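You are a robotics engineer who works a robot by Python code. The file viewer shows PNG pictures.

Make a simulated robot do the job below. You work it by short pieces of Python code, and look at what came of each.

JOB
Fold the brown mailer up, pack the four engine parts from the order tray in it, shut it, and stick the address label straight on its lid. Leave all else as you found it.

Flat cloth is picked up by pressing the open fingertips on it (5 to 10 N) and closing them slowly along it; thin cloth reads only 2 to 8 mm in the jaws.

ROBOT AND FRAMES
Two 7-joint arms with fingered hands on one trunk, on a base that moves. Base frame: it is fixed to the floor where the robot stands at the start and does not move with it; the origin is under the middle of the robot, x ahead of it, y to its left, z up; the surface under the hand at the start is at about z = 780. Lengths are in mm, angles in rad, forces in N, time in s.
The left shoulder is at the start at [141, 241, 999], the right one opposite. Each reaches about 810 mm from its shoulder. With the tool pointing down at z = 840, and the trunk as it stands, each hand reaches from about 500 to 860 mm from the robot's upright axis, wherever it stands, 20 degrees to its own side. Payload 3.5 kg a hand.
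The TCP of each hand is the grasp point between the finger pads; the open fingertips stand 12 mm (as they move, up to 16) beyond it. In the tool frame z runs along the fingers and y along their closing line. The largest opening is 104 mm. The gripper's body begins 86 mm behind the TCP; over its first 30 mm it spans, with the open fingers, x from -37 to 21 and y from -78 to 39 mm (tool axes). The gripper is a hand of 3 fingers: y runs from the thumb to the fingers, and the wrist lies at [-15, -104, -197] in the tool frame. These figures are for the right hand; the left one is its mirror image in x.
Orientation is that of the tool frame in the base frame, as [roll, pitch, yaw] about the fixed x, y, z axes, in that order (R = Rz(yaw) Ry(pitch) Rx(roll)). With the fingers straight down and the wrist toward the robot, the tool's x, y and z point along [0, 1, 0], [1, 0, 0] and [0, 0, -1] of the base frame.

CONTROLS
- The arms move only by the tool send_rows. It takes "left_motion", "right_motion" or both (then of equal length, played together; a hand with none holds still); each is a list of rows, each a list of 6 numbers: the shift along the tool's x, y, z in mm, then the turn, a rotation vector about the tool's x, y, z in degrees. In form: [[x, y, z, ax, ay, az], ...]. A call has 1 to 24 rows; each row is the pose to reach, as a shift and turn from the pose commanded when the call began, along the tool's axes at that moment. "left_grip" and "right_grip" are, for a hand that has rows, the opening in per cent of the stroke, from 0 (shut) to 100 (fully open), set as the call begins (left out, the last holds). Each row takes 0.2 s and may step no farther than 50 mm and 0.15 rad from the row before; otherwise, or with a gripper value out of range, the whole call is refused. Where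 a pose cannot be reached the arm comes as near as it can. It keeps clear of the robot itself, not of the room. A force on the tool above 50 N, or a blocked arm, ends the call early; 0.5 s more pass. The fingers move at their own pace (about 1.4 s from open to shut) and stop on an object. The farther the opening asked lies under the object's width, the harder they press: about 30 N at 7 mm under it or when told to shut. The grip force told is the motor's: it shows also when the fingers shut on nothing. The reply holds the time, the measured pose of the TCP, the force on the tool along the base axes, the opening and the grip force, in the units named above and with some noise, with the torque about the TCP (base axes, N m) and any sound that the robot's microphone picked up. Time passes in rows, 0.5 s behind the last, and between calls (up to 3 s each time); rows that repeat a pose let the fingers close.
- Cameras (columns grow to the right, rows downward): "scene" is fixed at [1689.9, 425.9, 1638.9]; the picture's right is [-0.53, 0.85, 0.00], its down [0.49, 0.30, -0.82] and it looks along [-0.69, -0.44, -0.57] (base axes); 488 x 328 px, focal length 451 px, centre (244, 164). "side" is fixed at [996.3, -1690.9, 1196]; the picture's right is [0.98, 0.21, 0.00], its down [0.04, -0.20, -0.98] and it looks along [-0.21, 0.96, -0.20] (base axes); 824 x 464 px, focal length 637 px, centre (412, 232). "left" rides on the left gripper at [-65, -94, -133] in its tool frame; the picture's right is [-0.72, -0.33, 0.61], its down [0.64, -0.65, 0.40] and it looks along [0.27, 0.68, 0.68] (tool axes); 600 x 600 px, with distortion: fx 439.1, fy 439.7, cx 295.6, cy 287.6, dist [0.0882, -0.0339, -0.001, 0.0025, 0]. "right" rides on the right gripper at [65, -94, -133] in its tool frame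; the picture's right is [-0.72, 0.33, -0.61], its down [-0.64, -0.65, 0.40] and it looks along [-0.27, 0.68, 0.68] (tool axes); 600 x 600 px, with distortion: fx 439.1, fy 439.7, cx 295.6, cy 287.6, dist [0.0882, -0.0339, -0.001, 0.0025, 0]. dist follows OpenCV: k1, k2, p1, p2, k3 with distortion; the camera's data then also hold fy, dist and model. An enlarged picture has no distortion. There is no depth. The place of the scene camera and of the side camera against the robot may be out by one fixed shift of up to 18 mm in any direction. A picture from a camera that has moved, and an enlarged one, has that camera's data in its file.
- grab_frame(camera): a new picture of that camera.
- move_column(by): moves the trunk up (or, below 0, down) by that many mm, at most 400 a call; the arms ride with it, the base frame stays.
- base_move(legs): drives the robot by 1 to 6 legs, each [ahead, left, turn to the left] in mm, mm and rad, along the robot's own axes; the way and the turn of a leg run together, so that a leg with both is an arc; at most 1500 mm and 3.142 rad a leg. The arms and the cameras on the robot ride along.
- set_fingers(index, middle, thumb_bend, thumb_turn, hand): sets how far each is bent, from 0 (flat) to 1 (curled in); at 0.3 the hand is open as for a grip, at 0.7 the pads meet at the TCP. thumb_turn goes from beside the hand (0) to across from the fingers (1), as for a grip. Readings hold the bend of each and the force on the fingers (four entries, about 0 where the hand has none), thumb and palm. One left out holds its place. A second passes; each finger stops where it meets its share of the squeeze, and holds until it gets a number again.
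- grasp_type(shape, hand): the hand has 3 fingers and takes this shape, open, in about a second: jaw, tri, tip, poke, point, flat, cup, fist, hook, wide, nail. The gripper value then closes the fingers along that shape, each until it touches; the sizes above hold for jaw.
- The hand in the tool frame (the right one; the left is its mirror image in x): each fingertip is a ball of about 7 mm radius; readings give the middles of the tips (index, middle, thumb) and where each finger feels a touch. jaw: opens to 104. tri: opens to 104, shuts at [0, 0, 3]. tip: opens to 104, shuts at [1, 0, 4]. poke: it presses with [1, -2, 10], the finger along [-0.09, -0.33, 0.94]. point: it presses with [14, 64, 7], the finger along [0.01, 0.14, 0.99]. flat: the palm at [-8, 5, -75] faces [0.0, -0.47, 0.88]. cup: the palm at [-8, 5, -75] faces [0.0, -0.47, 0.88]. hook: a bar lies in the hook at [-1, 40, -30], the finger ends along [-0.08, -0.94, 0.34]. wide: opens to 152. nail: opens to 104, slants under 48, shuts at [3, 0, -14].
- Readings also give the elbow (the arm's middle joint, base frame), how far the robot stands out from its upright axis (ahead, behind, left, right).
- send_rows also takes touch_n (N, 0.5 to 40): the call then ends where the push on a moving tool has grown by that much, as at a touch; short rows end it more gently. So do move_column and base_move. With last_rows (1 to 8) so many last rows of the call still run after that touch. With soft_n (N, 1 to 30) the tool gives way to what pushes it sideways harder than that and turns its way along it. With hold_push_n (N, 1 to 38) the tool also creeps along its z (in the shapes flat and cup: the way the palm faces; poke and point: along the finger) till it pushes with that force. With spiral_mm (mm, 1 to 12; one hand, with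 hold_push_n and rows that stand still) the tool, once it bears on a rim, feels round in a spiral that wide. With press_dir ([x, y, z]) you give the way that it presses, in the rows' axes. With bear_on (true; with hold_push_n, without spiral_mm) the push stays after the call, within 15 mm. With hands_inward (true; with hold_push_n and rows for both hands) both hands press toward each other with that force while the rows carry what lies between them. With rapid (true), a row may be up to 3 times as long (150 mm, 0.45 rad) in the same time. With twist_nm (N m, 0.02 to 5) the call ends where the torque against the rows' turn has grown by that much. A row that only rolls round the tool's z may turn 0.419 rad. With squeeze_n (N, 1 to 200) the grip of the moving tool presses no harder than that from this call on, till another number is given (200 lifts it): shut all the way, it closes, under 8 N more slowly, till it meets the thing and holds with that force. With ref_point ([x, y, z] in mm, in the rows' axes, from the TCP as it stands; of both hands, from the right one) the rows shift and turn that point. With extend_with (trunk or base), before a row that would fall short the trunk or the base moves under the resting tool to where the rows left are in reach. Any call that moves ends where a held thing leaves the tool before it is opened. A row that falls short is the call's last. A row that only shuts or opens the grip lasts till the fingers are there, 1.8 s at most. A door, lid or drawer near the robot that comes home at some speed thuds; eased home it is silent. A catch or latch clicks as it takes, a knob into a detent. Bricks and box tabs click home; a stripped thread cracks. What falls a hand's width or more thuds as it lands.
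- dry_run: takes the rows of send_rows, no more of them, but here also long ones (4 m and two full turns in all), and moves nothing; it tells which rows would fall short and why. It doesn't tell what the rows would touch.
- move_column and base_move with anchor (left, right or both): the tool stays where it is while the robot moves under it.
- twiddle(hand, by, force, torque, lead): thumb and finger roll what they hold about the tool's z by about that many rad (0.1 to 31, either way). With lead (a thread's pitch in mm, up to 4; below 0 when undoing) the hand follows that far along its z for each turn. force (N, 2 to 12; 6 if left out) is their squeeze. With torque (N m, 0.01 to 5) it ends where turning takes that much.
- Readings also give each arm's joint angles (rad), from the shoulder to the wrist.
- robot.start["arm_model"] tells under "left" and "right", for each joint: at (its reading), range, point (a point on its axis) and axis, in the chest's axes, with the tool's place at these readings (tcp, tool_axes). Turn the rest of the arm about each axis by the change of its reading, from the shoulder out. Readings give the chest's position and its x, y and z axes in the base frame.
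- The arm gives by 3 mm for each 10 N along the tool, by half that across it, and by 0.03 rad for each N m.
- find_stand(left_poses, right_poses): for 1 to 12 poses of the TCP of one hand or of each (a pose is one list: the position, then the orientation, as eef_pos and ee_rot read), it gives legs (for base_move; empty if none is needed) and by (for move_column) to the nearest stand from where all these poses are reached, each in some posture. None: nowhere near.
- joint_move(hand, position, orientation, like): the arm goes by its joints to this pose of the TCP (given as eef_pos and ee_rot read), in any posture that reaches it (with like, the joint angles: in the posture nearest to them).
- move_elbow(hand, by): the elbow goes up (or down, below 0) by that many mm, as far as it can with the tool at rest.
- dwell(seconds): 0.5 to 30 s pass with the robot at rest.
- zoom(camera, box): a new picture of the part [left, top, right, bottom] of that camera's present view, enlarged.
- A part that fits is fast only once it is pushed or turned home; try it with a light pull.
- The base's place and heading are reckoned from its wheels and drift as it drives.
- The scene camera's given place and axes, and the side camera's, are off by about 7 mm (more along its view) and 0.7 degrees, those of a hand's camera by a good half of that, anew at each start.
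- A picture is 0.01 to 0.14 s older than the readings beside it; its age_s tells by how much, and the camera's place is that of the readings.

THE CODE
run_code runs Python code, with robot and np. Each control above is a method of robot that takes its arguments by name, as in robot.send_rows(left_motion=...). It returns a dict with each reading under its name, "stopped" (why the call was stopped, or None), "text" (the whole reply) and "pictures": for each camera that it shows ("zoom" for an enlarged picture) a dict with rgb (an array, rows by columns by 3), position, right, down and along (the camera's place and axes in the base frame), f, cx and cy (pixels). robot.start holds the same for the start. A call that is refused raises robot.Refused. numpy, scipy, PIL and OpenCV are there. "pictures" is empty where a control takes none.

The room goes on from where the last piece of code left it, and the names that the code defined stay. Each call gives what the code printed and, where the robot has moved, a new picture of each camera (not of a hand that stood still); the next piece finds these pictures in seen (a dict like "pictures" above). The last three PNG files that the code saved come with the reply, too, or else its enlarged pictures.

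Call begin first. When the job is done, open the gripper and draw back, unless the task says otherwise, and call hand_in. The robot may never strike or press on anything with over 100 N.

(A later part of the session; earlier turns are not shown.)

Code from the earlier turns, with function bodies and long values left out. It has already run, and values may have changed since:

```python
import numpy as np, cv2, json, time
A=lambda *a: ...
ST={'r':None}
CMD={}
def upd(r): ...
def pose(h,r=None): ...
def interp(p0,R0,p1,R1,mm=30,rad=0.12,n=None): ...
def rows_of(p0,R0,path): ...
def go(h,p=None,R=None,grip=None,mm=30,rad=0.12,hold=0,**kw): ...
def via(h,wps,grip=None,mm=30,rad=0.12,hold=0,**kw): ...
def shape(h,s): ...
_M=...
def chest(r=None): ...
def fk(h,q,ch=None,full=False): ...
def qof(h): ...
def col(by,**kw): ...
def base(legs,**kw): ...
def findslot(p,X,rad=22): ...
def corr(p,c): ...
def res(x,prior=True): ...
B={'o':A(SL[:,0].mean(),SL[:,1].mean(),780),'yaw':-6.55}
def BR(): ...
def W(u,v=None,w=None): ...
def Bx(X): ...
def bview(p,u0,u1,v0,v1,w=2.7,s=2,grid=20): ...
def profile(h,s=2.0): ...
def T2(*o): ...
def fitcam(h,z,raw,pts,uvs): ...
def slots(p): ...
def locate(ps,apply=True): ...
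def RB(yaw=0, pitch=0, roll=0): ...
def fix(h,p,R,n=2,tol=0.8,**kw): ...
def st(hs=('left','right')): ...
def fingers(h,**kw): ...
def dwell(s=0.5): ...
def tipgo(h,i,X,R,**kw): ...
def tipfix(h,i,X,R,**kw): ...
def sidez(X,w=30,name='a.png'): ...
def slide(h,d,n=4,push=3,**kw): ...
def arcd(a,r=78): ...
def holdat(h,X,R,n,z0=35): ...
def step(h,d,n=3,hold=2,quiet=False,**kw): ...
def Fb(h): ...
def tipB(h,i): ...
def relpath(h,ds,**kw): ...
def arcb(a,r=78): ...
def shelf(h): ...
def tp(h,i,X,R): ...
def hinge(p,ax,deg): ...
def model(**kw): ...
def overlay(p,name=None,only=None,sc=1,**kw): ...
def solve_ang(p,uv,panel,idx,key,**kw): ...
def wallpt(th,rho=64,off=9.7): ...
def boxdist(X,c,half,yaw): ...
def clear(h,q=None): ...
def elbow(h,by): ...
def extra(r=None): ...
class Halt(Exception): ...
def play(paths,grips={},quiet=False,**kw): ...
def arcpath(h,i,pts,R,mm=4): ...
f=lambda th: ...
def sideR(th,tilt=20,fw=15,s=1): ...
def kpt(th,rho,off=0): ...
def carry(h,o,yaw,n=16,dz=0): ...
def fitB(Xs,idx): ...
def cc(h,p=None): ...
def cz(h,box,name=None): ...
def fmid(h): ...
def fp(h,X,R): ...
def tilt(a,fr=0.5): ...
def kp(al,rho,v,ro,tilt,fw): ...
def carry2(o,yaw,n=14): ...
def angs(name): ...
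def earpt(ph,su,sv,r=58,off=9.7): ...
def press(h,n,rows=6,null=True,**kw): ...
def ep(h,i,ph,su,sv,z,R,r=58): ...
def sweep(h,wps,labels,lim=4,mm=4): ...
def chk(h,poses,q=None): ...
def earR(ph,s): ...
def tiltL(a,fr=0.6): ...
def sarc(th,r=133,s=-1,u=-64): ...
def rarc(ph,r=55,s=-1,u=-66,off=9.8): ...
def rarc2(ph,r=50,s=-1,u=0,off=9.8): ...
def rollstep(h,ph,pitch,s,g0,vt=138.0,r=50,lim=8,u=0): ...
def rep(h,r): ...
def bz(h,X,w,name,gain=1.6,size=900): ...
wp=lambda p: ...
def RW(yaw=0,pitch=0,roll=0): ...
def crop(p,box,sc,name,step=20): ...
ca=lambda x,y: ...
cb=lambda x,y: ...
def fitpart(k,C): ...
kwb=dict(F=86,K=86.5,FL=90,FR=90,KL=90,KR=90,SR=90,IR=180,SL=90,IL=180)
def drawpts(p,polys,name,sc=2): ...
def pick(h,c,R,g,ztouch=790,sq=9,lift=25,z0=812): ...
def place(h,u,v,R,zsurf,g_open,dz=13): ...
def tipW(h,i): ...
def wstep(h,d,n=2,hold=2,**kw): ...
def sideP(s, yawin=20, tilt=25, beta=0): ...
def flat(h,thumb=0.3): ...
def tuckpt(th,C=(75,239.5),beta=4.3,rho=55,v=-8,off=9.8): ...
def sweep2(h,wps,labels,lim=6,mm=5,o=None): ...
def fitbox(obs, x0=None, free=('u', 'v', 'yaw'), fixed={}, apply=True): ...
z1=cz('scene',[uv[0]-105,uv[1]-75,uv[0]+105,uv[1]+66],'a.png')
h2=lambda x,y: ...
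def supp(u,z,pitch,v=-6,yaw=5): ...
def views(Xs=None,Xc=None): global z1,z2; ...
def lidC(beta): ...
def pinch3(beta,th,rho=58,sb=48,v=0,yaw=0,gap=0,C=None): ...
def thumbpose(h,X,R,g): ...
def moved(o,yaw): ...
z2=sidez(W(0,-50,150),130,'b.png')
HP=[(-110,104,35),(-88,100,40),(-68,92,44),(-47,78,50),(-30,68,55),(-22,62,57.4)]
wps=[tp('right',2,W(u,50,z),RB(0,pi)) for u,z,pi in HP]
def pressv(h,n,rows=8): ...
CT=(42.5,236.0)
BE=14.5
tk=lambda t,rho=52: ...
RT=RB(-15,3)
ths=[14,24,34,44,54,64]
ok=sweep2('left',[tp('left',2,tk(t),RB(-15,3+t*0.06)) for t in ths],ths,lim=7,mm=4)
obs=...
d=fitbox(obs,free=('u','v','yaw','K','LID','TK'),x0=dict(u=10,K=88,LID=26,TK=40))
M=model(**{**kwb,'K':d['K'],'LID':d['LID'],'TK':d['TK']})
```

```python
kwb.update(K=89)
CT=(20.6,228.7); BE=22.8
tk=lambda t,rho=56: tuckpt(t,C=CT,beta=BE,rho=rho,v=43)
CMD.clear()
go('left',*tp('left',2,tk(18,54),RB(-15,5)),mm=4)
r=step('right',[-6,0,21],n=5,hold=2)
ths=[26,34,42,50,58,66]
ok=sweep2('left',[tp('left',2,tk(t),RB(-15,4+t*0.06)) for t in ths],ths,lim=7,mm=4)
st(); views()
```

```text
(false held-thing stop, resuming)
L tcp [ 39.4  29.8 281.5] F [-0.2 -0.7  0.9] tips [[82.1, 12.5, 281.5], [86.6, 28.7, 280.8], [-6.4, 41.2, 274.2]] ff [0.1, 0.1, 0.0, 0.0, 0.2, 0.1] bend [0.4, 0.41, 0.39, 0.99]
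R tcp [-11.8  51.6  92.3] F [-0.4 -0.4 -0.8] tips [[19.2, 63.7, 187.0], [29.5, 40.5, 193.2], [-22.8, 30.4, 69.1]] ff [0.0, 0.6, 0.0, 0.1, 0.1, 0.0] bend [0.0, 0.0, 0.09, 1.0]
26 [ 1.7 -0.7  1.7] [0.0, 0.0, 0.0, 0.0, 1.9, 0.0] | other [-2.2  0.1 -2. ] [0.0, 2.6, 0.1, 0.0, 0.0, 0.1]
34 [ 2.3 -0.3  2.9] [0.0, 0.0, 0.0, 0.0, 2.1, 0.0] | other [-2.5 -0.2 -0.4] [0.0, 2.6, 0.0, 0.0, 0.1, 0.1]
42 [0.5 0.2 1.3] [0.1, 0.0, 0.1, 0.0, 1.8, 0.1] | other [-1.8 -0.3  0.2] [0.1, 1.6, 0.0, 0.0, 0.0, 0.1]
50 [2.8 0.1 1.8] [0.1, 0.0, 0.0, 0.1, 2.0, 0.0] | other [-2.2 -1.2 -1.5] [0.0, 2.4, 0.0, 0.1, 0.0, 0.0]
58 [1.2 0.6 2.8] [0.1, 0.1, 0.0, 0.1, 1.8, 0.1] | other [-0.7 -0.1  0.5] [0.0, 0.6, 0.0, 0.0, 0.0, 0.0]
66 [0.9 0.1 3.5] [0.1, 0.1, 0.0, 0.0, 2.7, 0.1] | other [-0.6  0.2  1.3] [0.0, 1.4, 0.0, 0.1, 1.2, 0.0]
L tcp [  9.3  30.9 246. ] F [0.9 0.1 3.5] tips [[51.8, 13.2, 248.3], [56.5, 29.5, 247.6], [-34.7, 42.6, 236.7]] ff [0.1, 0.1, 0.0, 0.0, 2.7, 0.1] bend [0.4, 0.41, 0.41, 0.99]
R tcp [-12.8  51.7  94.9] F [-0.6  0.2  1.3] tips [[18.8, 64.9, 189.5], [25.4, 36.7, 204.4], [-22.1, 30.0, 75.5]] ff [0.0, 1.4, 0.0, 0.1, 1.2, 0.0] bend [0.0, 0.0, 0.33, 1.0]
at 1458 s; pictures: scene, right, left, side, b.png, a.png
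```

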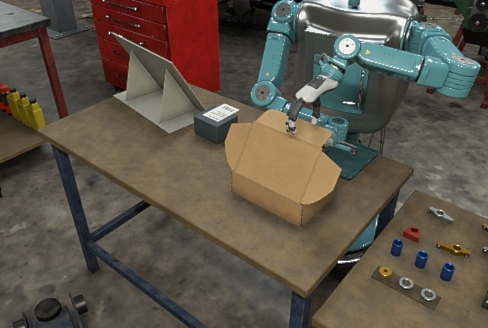

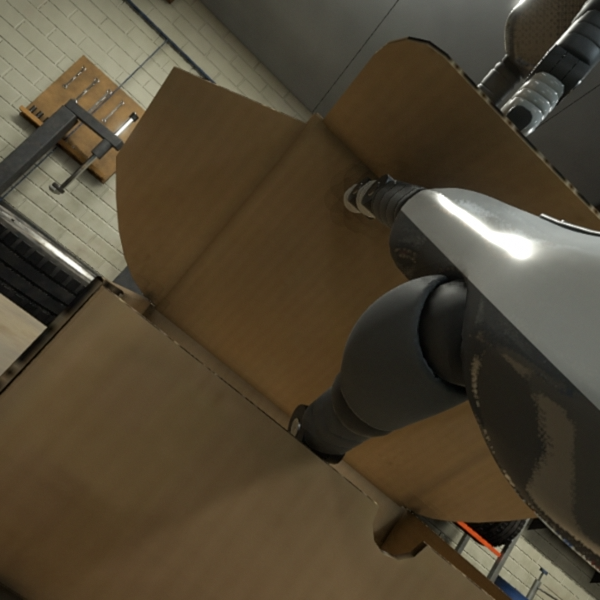

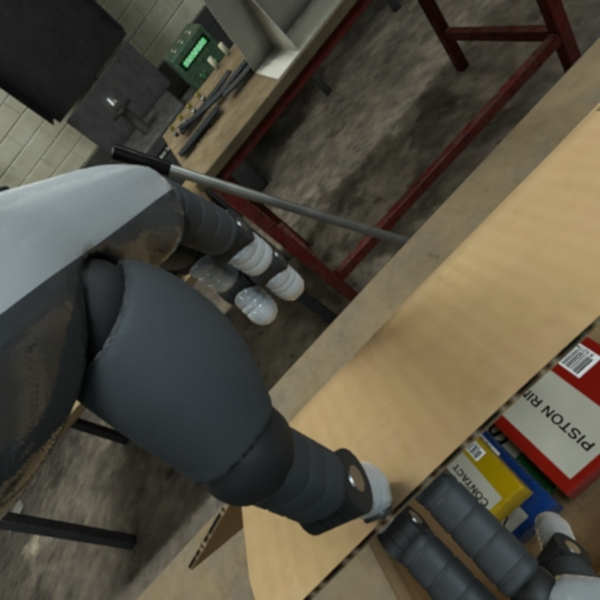

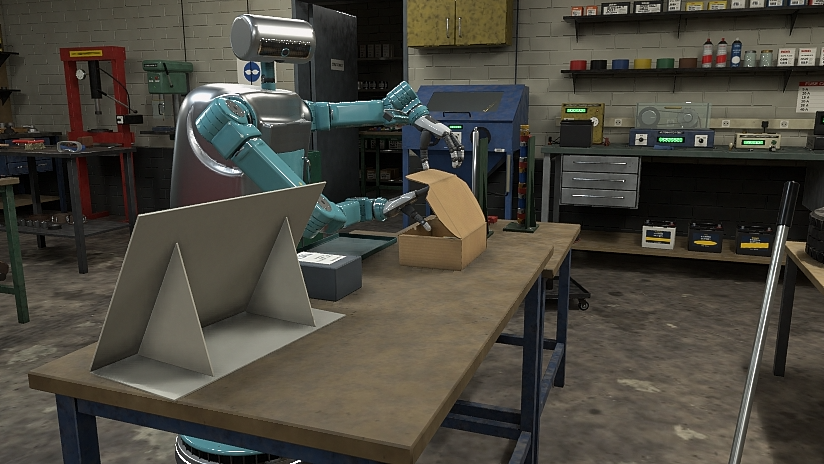

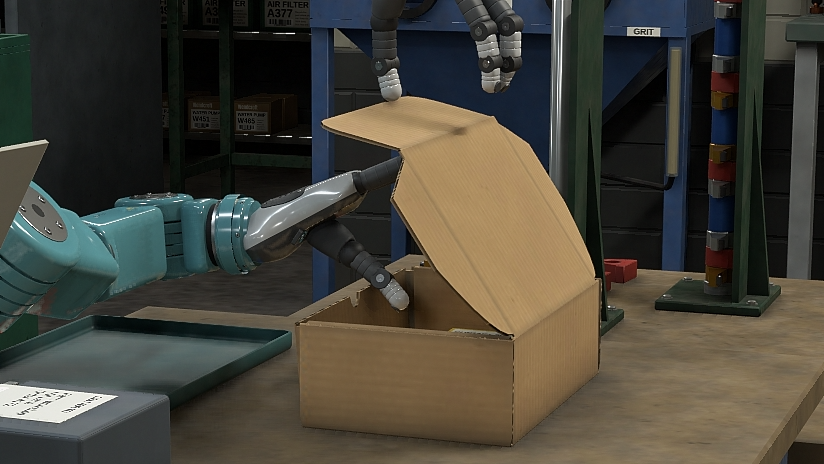

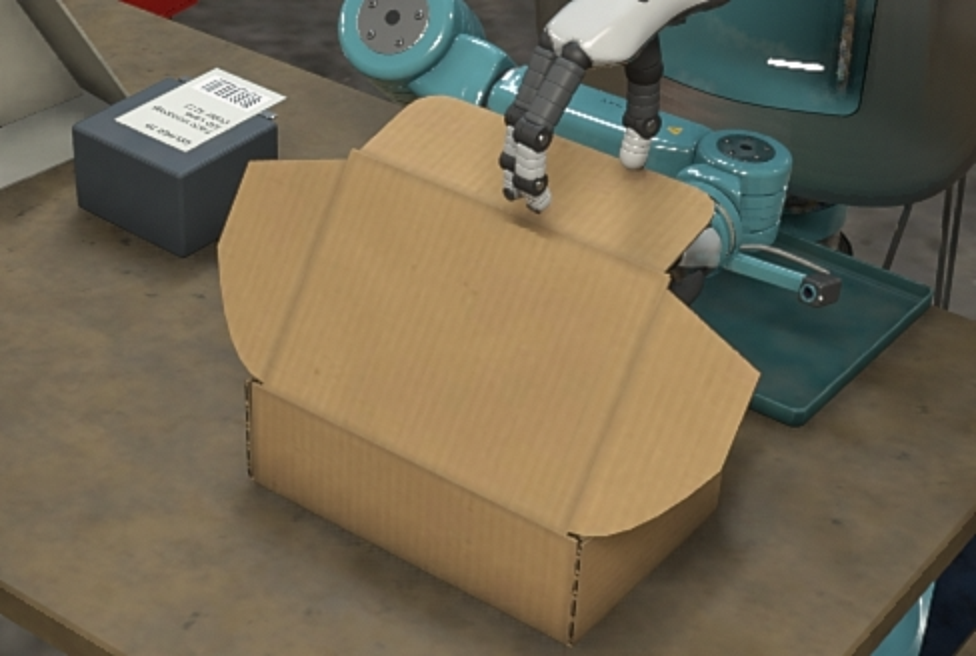

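```python
CMD.clear()
T0=tipB('left',2)
via('left',[tp('left',2,W(*(T0+A(*dd))),RB(-15,6)) for dd in [(4,0,12),(12,0,26),(24,0,42),(36,0,60),(42,0,90)]],mm=5,quiet=True)
st(('left',))
go('left',W(-20,200,330),RB(-35,5),quiet=True); go('left',W(-110,270,230),RB(-50,5),quiet=True)
p,R=pose('right')
via('right',[(p+A(-15,0,12),RB(0,54)),(p+A(-50,0,30),RB(0,45)),(p+A(-110,-10,50),RB(0,30))],mm=10,quiet=True)
go('right',W(-150,0,150),RB(0,12),quiet=True)
shape('right','jaw'); go('right',grip=28,hold=6,quiet=True)
views(); pl=cc('left'); pr=cc('right')
```

```text
L tcp [ 52.3  31.  334.5] F [-0.   0.1  0.7] tips [[95.0, 13.7, 335.2], [99.6, 29.9, 334.5], [8.0, 42.9, 326.2]] ff [0.0, 0.0, 0.0, 0.0, 0.1, 0.0] bend [0.4, 0.41, 0.42, 0.99]
  | right hand out of reach, approached as far as the arm can: row 3 (row 3: the arm would meet the robot's body; short by 9.0 mm and 0.07 rad)
CLEARANCE right {'table': 61, 'tray': 27, 'disp': 115, 'board': 302}
CLEARANCE right {'table': 61, 'tray': 27, 'disp': 115, 'board': 302}
at 1475 s; pictures: scene, right, left, side, b.png, a.png
```

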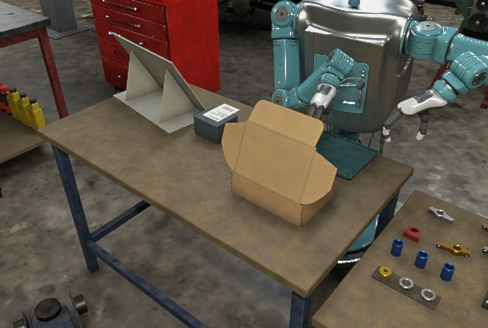

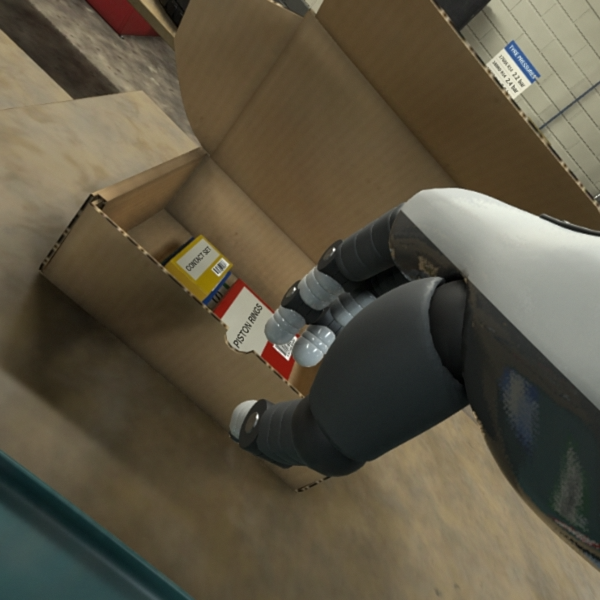

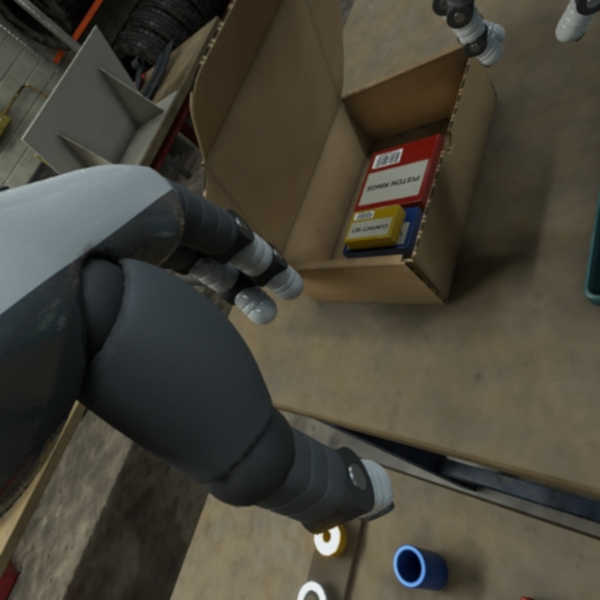

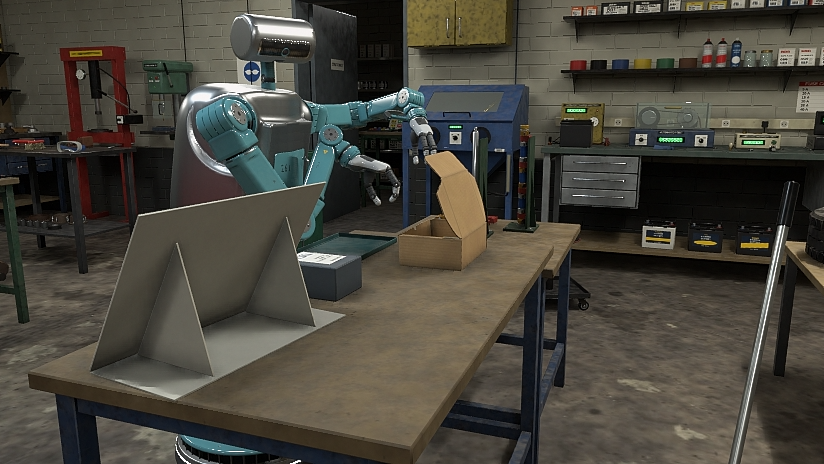

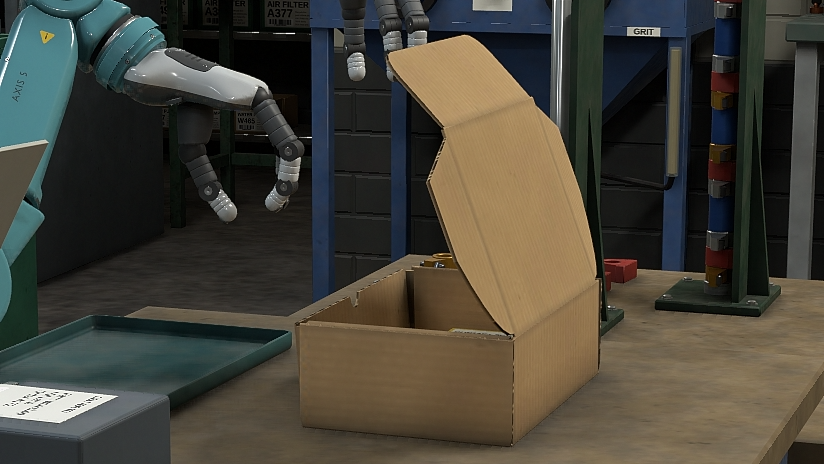

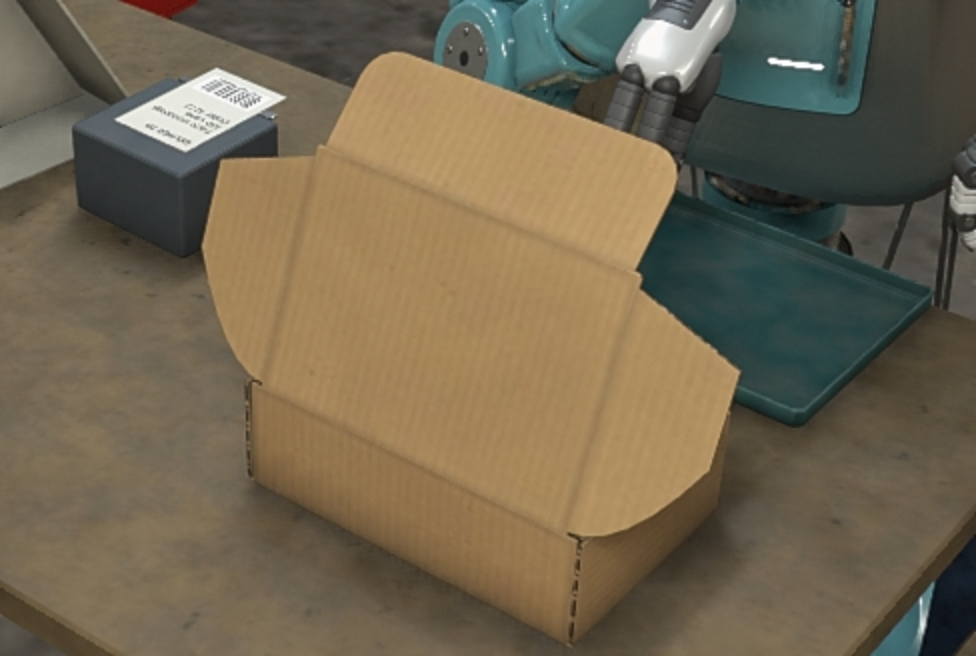

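```python
obs=[(z2,(302,426),'SR',0),(z2,(300,325),'SR',1),(z2,(513,341),'SR',2),(z2,(511,446),'SR',3),(z2,(531,98),'LID',2),(z2,(443,129),'LID',1),(z2,(600,280),'K',2),(z2,(389,53),'TK',3),
     (z1,h2(251,480),'K',0),(z1,h2(570,644),'K',3),(z1,h2(320,146),'LID',1),(z1,h2(641,274),'LID',2),(z1,h2(219,158),'DR',6),(z1,h2(400,52),'TK',3),(z1,h2(662,146),'TK',4),
     (pl,(445,304),'SL',0),(pl,(409,258),'F',5),(pr,(39,268),'SL',0),(pr,(90,197),'F',5),(pr,(308,14),'LID',2)]
d=fitbox(obs,free=('u','v','yaw','K','LID','TK'),x0=dict(u=30,yaw=-8,K=88,LID=24,TK=24)); LIDs=d['LID'];TKs=d['TK']
print(B)
print(ST['r']['right_elbow'],clear('right'),qof('right').round(2))
go('right',pose('right')[0]+A(20,-20,40),RB(8,10),quiet=True); print(ST['r']['right_elbow'],clear('right'))
for i in range(4):
    elbow('right',50); print(ST['r']['right_elbow'],clear('right'))
    if ST['r']['right_elbow'][2]>1060: break
CMD.clear()
```

```text
{'u': 36.1, 'v': -8.3, 'yaw': -5.1, 'K': 89.5, 'LID': 22.3, 'TK': 21.4} res [-0.7, 0.7, 0.6, 2.0, 1.6, 3.0, 2.2, 1.2, 0.7, 1.4, -1.8, 2.5, 1.6, 1.8, -2.0, -0.6, -1.2, -0.8, -4.5, 0.4, -1.7, 0.1, -2.6, 1.7, 1.3, -0.6, -0.2, -1.3, -2.1, -0.7, 1.4, 0.8, 1.4, 2.6, -3.2, 0.8, -0.6, 2.3, 0.8, -5.7]
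{'o': array([727.2, -18. , 780. ]), 'yaw': -9.0}
[351.8, -185.3, 887.7] {'table': 61, 'tray': 27, 'disp': 115, 'board': 302} [ 0.6 -0.2 -1.1  2.1 -0.6 -2.   0.8]
  | right hand out of reach, approached as far as the arm can: row 1 (row 1: the arm would meet the robot's body; short by 24.0 mm and 0.052 rad)
R tcp [-178.8   -1.8  148.5] F [ 0.5  0.4 -0.2] tips [[-157.7, 6.0, 150.9], [-155.6, -10.7, 150.5], [-200.5, -3.6, 139.3]] ff [0.0, 0.1, 0.0, 0.1, 0.0, 0.1] bend [0.59, 0.59, 0.58, 1.0]
Traceback (most recent call last):
  File "code189", line 8, in <module>
    go('right',pose('right')[0]+A(20,-20,40),RB(8,10),quiet=True); print(ST['r']['right_elbow'],clear('right'))
    ~~^^^^^^^^^^^^^^^^^^^^^^^^^^^^^^^^^^^^^^^^^^^^^^^^^^^^^^^^^^^
  File "code52", line 32, in play
    if e>14 and 'hold_push_n' not in kw and 'soft_n' not in kw: st(tuple(paths)); raise Halt('fell short %s %.1f'%(h,e))
                                                                                  ^^^^^^^^^^^^^^^^^^^^^^^^^^^^^^^^^^^^^^
Halt: fell short right 49.0
at 1475 s; pictures: scene, side
```

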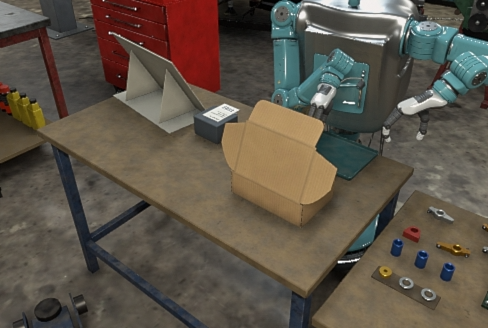

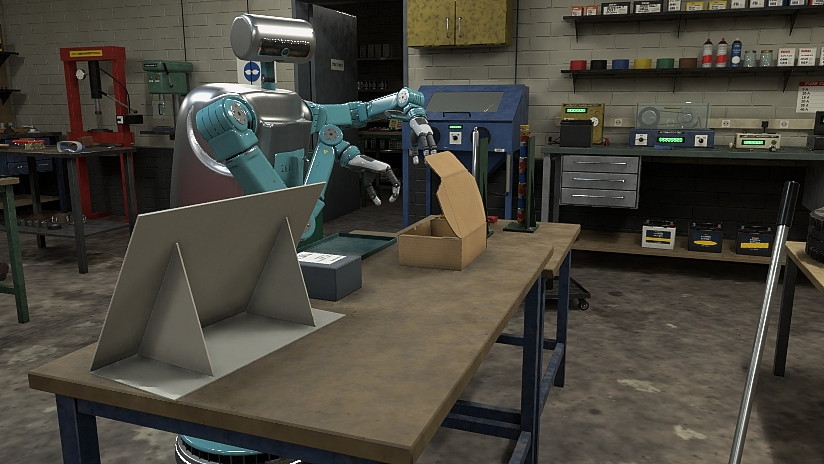

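```python
CMD.clear()
for i in range(6):
    e0=ST['r']['right_elbow'][2]; r=elbow('right',40); print(ST['r']['stopped'],ST['r']['right_elbow'],clear('right'),qof('right').round(2))
    if ST['r']['right_elbow'][2]>1060 or ST['r']['right_elbow'][2]<e0+3: break
CMD.clear()
```

```text
| right hand out of reach, approached as far as the arm can: row 1
right [351.8, -185.3, 887.7] [0.6, -0.2, -1.08, 2.15, -0.61, -2.01, 0.76] {'table': 61, 'tray': 27, 'disp': 115, 'board': 302}
None [351.8, -185.3, 887.7] {'table': 61, 'tray': 27, 'disp': 115, 'board': 302} [ 0.6 -0.2 -1.1  2.1 -0.6 -2.   0.8]
at 1476 s; pictures: scene, side
```

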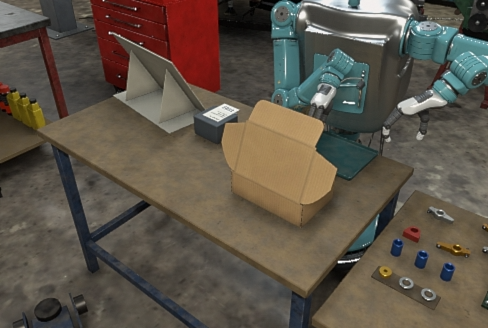

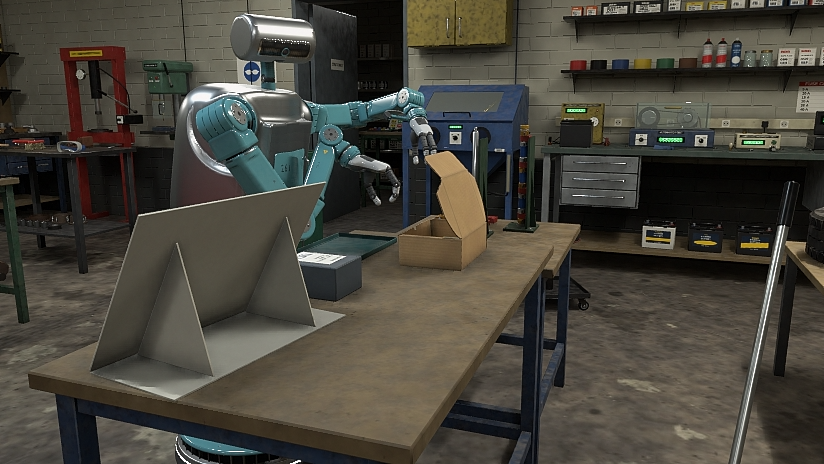

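```python
p,R=pose('right'); print(p)
for name,d_,Rn in [('right',(0,-60,0),R),('fwd',(50,0,0),R),('fwd-right yaw',(40,-50,0),RB(35,12)),('pitch',(30,-20,10),RB(5,35)),('yaw',(10,0,0),RB(40,15)),('down',(30,0,-20),R)]:
    rows=rows_of(p,R,interp(p,R,p+A(*d_),Rn,n=8))
    r=robot.dry_run(right_motion=rows); print(name,r['text'][:260].replace('\n',' | '))
```

```text
[550.4   8.2 928.5]
right every row is in reach | right fingertips at the last pose, as now bent (base frame): [[572.0, -47.0, 929.0], [571.0, -64.0, 930.0], [529.0, -50.0, 919.0]]
fwd every row is in reach | right fingertips at the last pose, as now bent (base frame): [[622.0, 13.0, 929.0], [621.0, -4.0, 929.0], [579.0, 10.0, 918.0]]
fwd-right yaw every row is in reach | right fingertips at the last pose, as now bent (base frame): [[607.0, -27.0, 928.0], [615.0, -41.0, 928.0], [570.0, -51.0, 920.0]]
pitch right hand would fall short: row 4, 5, 6, 7, 8 (row 4: the arm would meet the robot's body; short by 8.0 mm and 0.07 rad; the last pose is in reach with the trunk moved by 50.0 mm; with extend_with the robot looks for a place from which the rows are in reach) | 
yaw every row is in reach | right fingertips at the last pose, as now bent (base frame): [[575.0, 25.0, 929.0], [585.0, 11.0, 929.0], [542.0, -3.0, 919.0]]
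down every row is in reach | right fingertips at the last pose, as now bent (base frame): [[602.0, 13.0, 909.0], [601.0, -4.0, 910.0], [559.0, 10.0, 898.0]]
at 1476 s; pictures: scene, side
```

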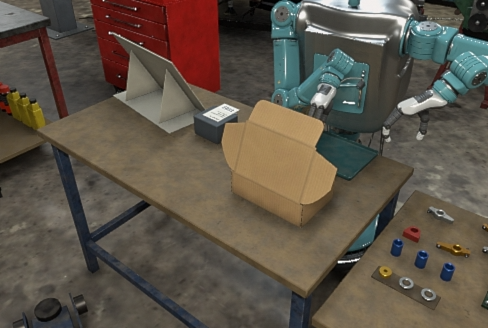

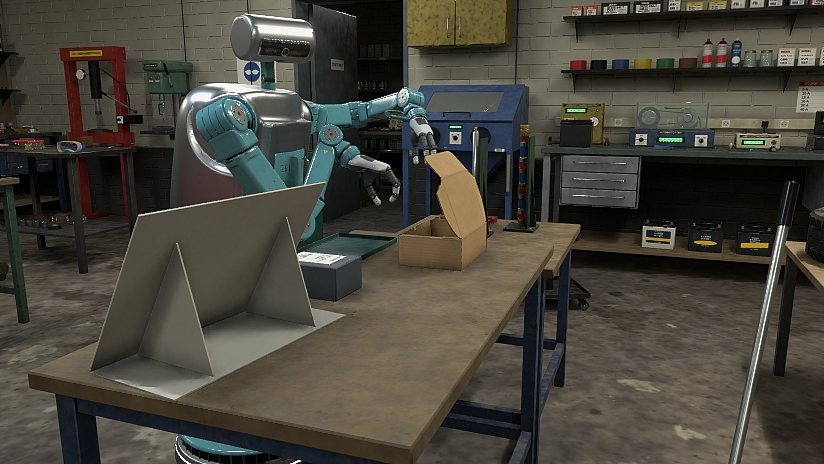

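```python
go('right',p+A(45,-30,0),RB(25,12),mm=10,rad=0.06,quiet=True); print(ST['r']['right_elbow'],clear('right'),qof('right').round(2))
for i in range(6):
    e0=ST['r']['right_elbow'][2]; r=elbow('right',50)
    if ST['r']['right_elbow'][2]>1060 or ST['r']['right_elbow'][2]<e0+3: break
CMD.clear()
```

```text
CLEARANCE right {'table': 68, 'tray': 52, 'disp': 44, 'board': 233}
[389.2, -252.3, 899.5] {'table': 68, 'tray': 52, 'disp': 44, 'board': 233} [ 0.7  0.  -0.8  2.2 -0.1 -1.8  0.6]
right [440.0, -305.6, 943.0] [0.95, 0.19, -1.04, 2.21, 0.16, -1.81, 0.91] {'table': 114, 'tray': 113, 'disp': 37, 'board': 191}
right [471.7, -332.8, 995.1] [1.18, 0.3, -1.24, 2.21, 0.33, -1.75, 1.17] {'table': 167, 'tray': 166, 'disp': 89, 'board': 173}
right [491.0, -348.7, 1044.5] [1.38, 0.34, -1.41, 2.21, 0.44, -1.67, 1.36] {'table': 216, 'tray': 188, 'disp': 138, 'board': 171}
right [504.9, -350.0, 1099.1] [1.58, 0.36, -1.6, 2.21, 0.54, -1.57, 1.54] {'table': 220, 'tray': 188, 'disp': 192, 'board': 183}
at 1481 s; pictures: scene, right, side
```

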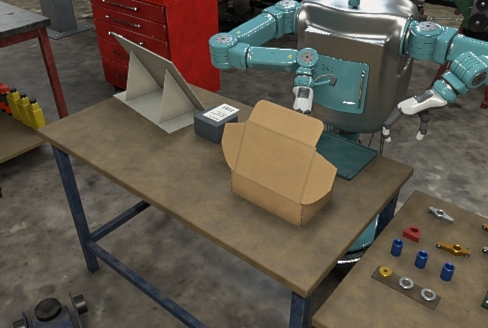

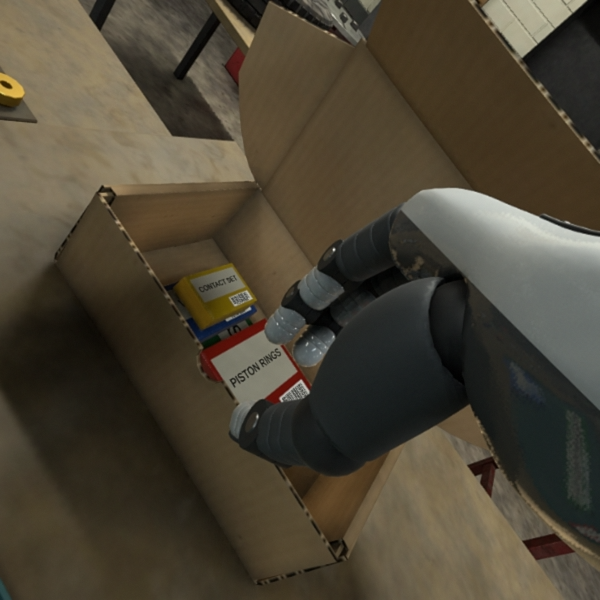

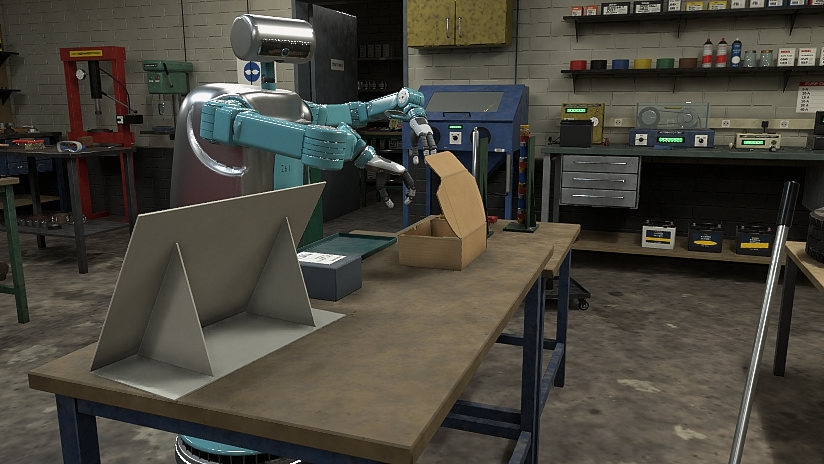

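```python
import inspect
views()
```

```text
at 1481 s; pictures: b.png, a.png
```

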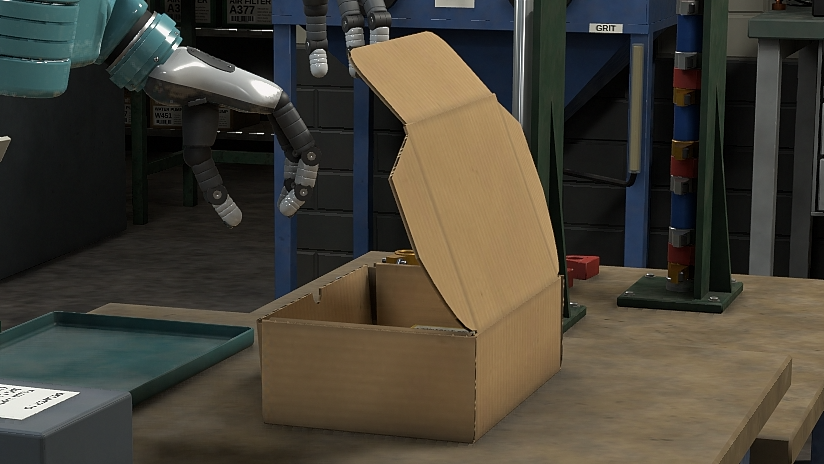

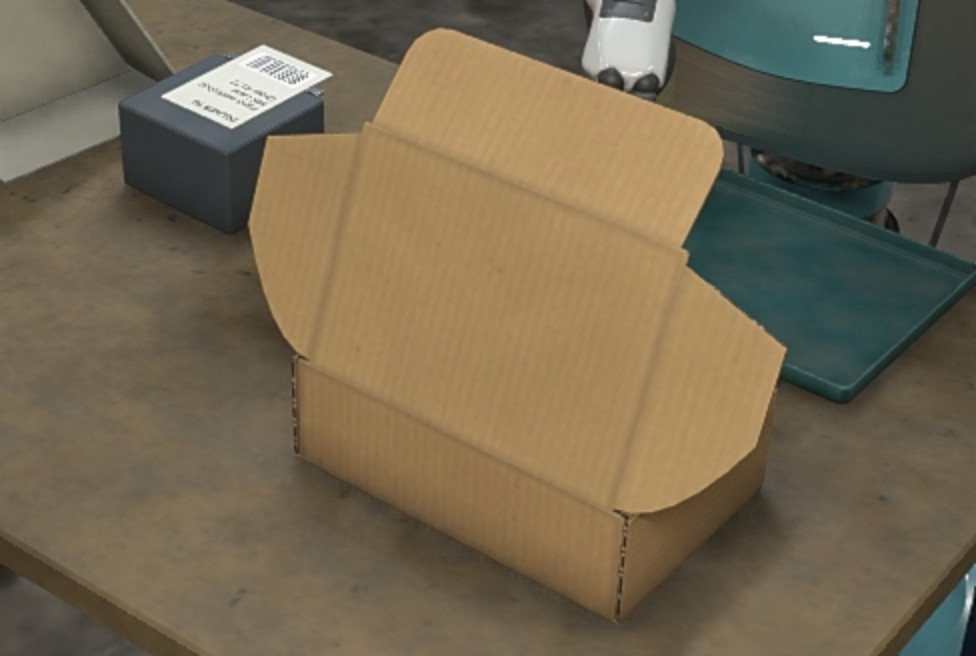

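```python
overlay(z2,'b.png',**kwb,LID=22.3,TK=21)
overlay(z1,'a.png',sc=2,**kwb,LID=22.3,TK=21)
print(chest()); 
for h in ('left','right'):
    p,R,pts,_=fk(h,qof(h),None,True); print(h,np.round(qof(h),2),np.round(pts[1]),np.round(pts[3]),np.round(pts[5])); print(_M[h][5].T)
HG=A(83,79.3)
def tuckP(beta,th,rho,v=0,roll=0,lag=0,H=None):
    H=HG if H is None else H
    b=np.radians(beta); t=np.radians(beta+th)
    P=H+162*A(-np.sin(b),np.cos(b))+rho*A(-np.sin(t),np.cos(t)); R=RB(0,beta+th-lag,roll)
    return W(P[0],v,P[1])-R@A(0,0,3.5),R
def flapX(sg,beta,phi,rho=50,s=115,off=9.8,H=None):
    H=HG if H is None else H
    b=np.radians(beta); f=np.radians(phi)
    es=A(-np.sin(b),0,np.cos(b)); en=A(np.cos(b),0,np.sin(b)); ev=A(0,sg,0)
    return W(A(H[0],sg*115.5,H[1])+s*es+rho*(np.cos(f)*ev-np.sin(f)*en)+off*(np.cos(f)*en+np.sin(f)*ev))
print('right hold')
chk('right',[tuckP(22.3,21,110,0,15),tuckP(22.3,21,18,0,15),tuckP(-6,21,18,0,15)])
print('right tuck fold')
for roll in (15,40):
    chk('right',[tuckP(2,21,57,-20,roll),tuckP(-3,50,57,-20,roll),tuckP(-8,75,57,-20,roll),tuckP(-12,98,57,-20,roll,10)])
print('left flap')
R=RB(0,5,-35)
chk('left',[(flapX(1,-6,f)-R@A(-6,44,3),R) for f in (0,45,95)])
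```

```text
(array([ 204.8,  -26. , 1151.2]), array([[ 1. ,  0. ,  0.2],
       [-0. ,  1. , -0. ],
       [-0.2,  0. ,  1. ]]))
left [ 1.5  1.4 -1.2  2.   1.9 -1.1 -0.4] [ 230.  214. 1148.] [ 304.  508. 1145.] [ 544.  375. 1201.]
[[-1.2 -0.4 -2.6  0.  -2.9 -2.  -3. ]
 [ 3.   2.6  2.6  2.5  2.9  2.   3. ]]
right [ 1.6  0.4 -1.6  2.2  0.5 -1.6  1.5] [ 218. -267. 1148.] [ 505. -352. 1098.] [ 461.  -76. 1100.]
[[-1.2 -0.4 -2.6  0.  -2.9 -2.  -3. ]
 [ 3.   2.6  2.6  2.5  2.9  2.   3. ]]
right hold
  err 0.0 q [1.75, 0.24, -1.55, 2.14, 0.17, -1.83, 1.78] marg 0.18 {'table': 317, 'tray': 285, 'disp': 244, 'board': 229}
  err 0.0 q [1.65, 0.28, -1.67, 1.94, 0.02, -1.57, 1.85] marg 0.43 {'table': 250, 'tray': 224, 'disp': 208, 'board': 205}
  err 0.0 q [1.78, 0.22, -1.46, 1.37, 0.75, -1.22, 1.44] marg 0.62 {'table': 323, 'tray': 303, 'disp': 252, 'board': 237}
right tuck fold
  err 0.1 q [1.74, 0.33, -1.37, 1.7, 0.57, -1.41, 1.52] marg 0.6 {'table': 321, 'tray': 303, 'disp': 244, 'board': 206}
  err 0.0 q [1.65, 0.36, -1.57, 1.89, -0.02, -1.45, 1.75] marg 0.56 {'table': 279, 'tray': 253, 'disp': 211, 'board': 187}
  err 0.0 q [1.54, 0.33, -1.76, 1.8, -0.53, -1.49, 1.91] marg 0.52 {'table': 192, 'tray': 161, 'disp': 166, 'board': 183}
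  err 0.2 q [1.48, 0.29, -1.85, 1.66, -0.76, -1.51, 2.02] marg 0.5 {'table': 138, 'tray': 109, 'disp': 139, 'board': 187}
  err 0.1 q [1.55, 0.54, -1.26, 1.82, 0.5, -0.97, 1.68] marg 0.69 {'table': 275, 'tray': 281, 'disp': 197, 'board': 147}
  err 0.1 q [1.33, 0.56, -1.28, 1.92, -0.21, -0.88, 1.83] marg 0.6 {'table': 217, 'tray': 210, 'disp': 139, 'board': 125}
  err 0.1 q [1.1, 0.52, -1.23, 1.79, -0.92, -0.72, 2.05] marg 0.72 {'table': 160, 'tray': 141, 'disp': 82, 'board': 121}
  err 0.0 q [1.01, 0.47, -1.2, 1.64, -1.36, -0.69, 2.32] marg 0.68 {'table': 127, 'tray': 103, 'disp': 56, 'board': 128}
left flap
  err 0.0 q [1.49, 0.78, -1.27, 1.32, 1.65, -0.75, 0.44] marg 1.18 {'table': 244, 'tray': 288, 'disp': 582, 'board': 764}
  err 0.0 q [1.49, 0.9, -1.3, 1.55, 1.56, -0.72, 0.61] marg 0.97 {'table': 248, 'tray': 270, 'disp': 573, 'board': 755}
  err 0.0 q [1.51, 0.91, -1.35, 1.71, 1.39, -0.7, 0.85] marg 0.8 {'table': 251, 'tray': 252, 'disp': 538, 'board': 718}
at 1481 s; pictures: b.png, a.png
```

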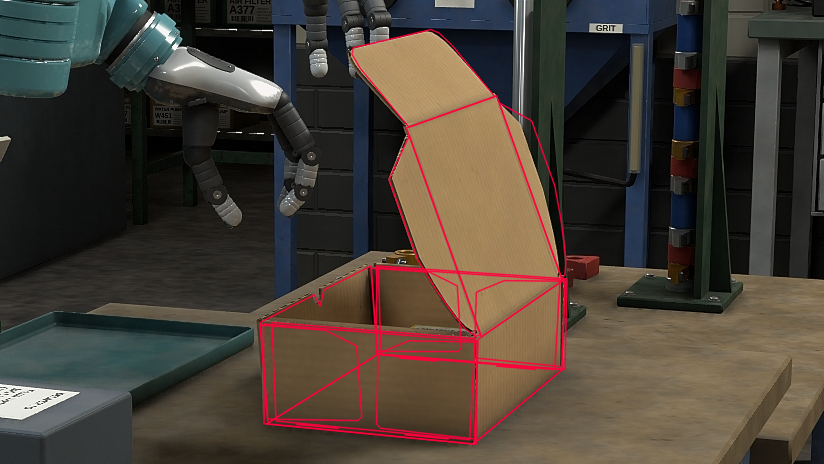

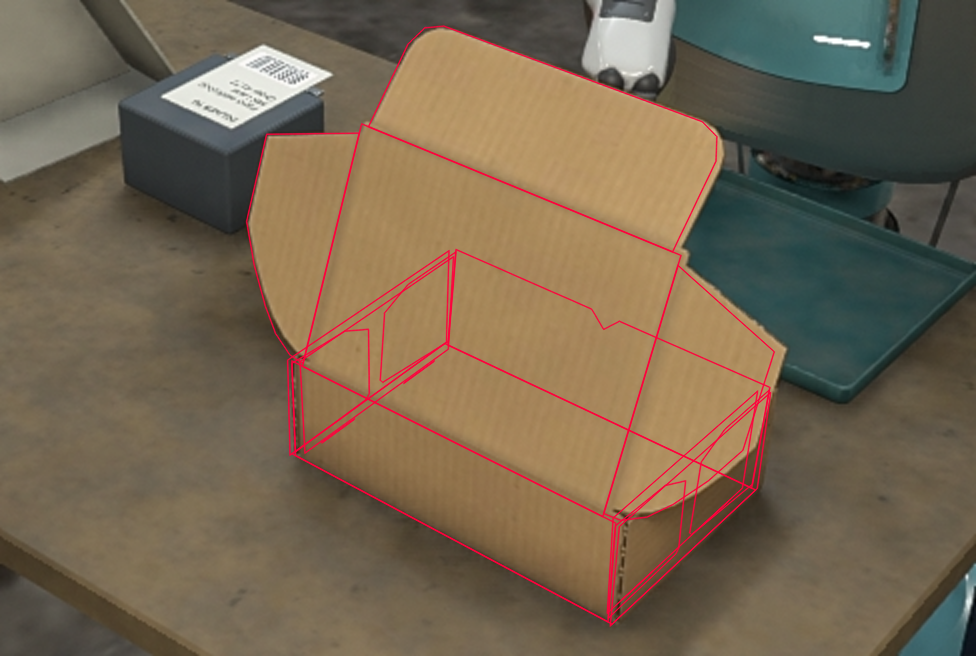

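```python
CMD.clear()
p,R=pose('right')
via('right',[(W(-125,-20,260),RB(15,18,5)),(W(-100,-5,325),RB(0,35,15)),tuckP(22.3,21,100,0,15,5)],grip=45,mm=22,hold=1,squeeze_n=200)
print(np.round(qof('right'),2),ST['r']['right_elbow'])
views(W(10,-50,220),W(40,0,180))
```

```text
R tcp [-50.    0.1 303.7] F [-0.3  0.1 -0.1] tips [[-24.6, 6.9, 321.0], [-21.2, -9.8, 317.3], [-72.5, 0.3, 282.8]] ff [0.0, 0.1, 0.0, 0.1, 0.0, 0.0] bend [0.52, 0.52, 0.54, 1.0]
[ 1.8  0.2 -1.6  2.1  0.3 -1.8  1.9] [516.0, -320.0, 1170.3]
at 1484 s; pictures: scene, right, side, b.png, a.png
```

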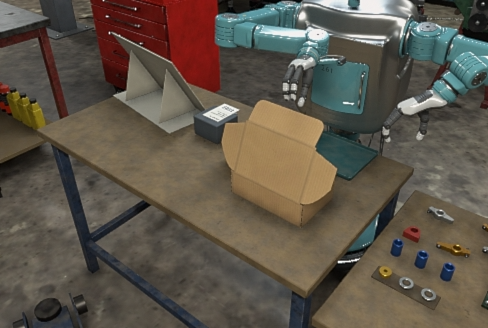

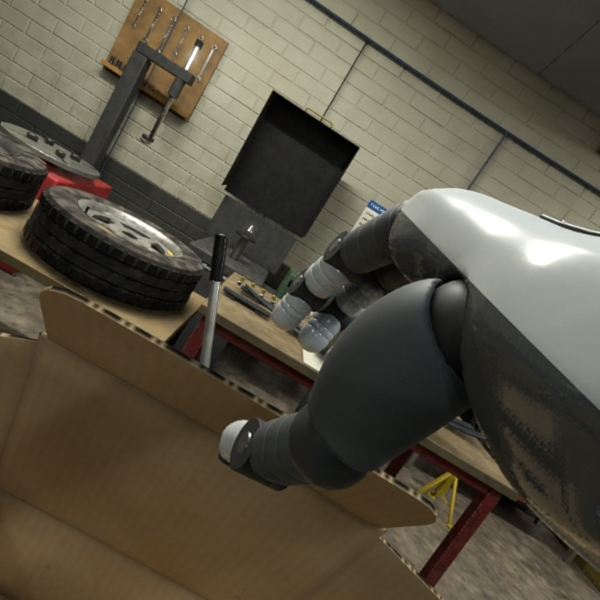

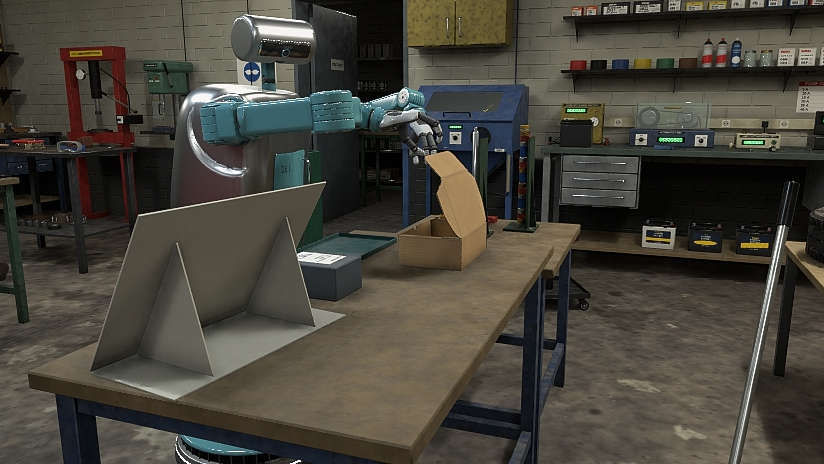

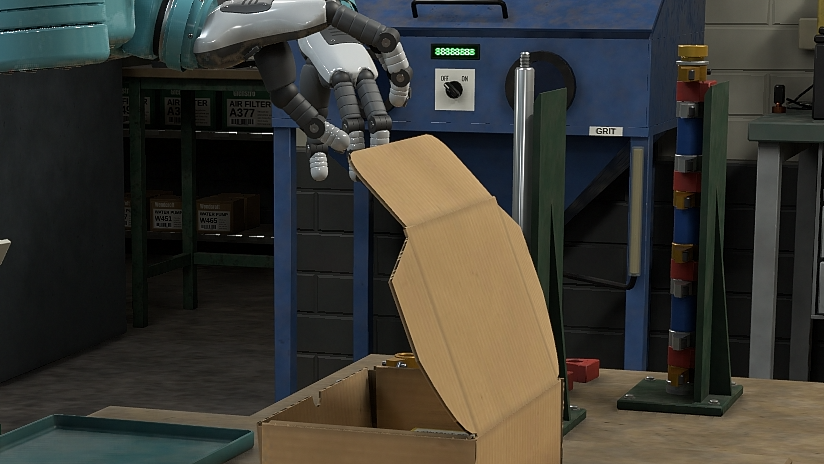

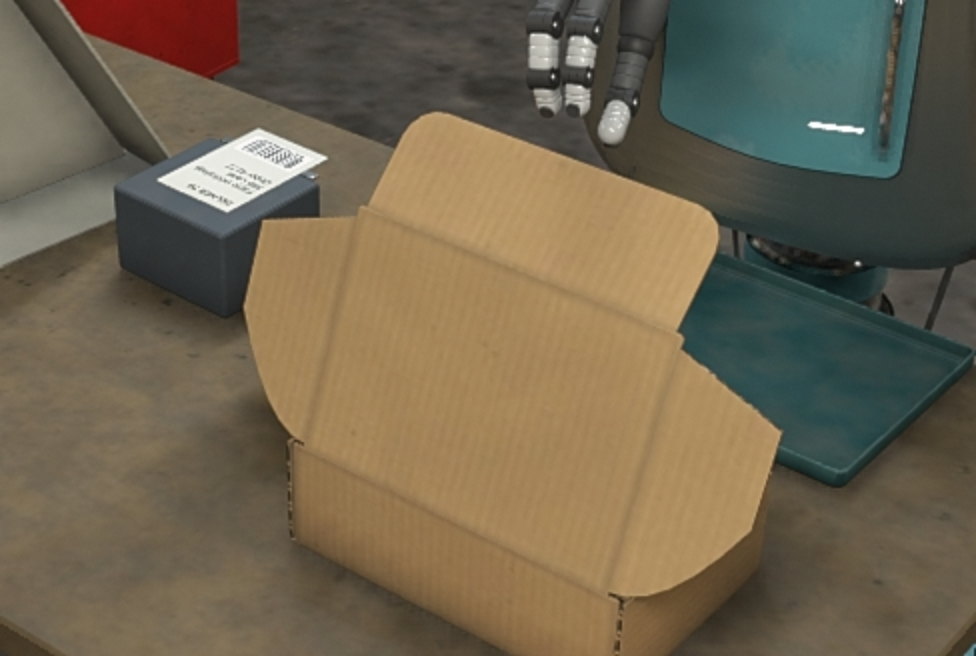

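```python
go('right',*tuckP(22.3,21,20,0,15,5),mm=5,touch_n=2)
r=upd(robot.send_rows(right_motion=[[0]*6]*6,right_grip=0,squeeze_n=24)); extra(r); rep('right',r); CMD.clear()
views(W(10,-50,180),W(40,0,180))
```

```text
R tcp [  5.4  -0.5 246.8] F [0.3 0.2 0.1] tips [[30.8, 6.4, 264.1], [34.2, -10.3, 260.4], [-17.1, -0.2, 225.9]] ff [0.0, 0.0, 0.0, 0.0, 0.1, 0.1] bend [0.52, 0.52, 0.54, 1.0]
None 0.1 24.1 [12.9, 9.7, 0.0, 0.0, 22.3, 0.0] [[8.6, -1.2, 2.7], [-11.6, -0.2, 3.4], [1.3, -3.7, 1.3]] [ 1.2 -0.6 -0.3] [  7.2   8.7 248. ] [  0.7   1.8 239.2] []
at 1491 s; pictures: scene, right, side, b.png, a.png
```

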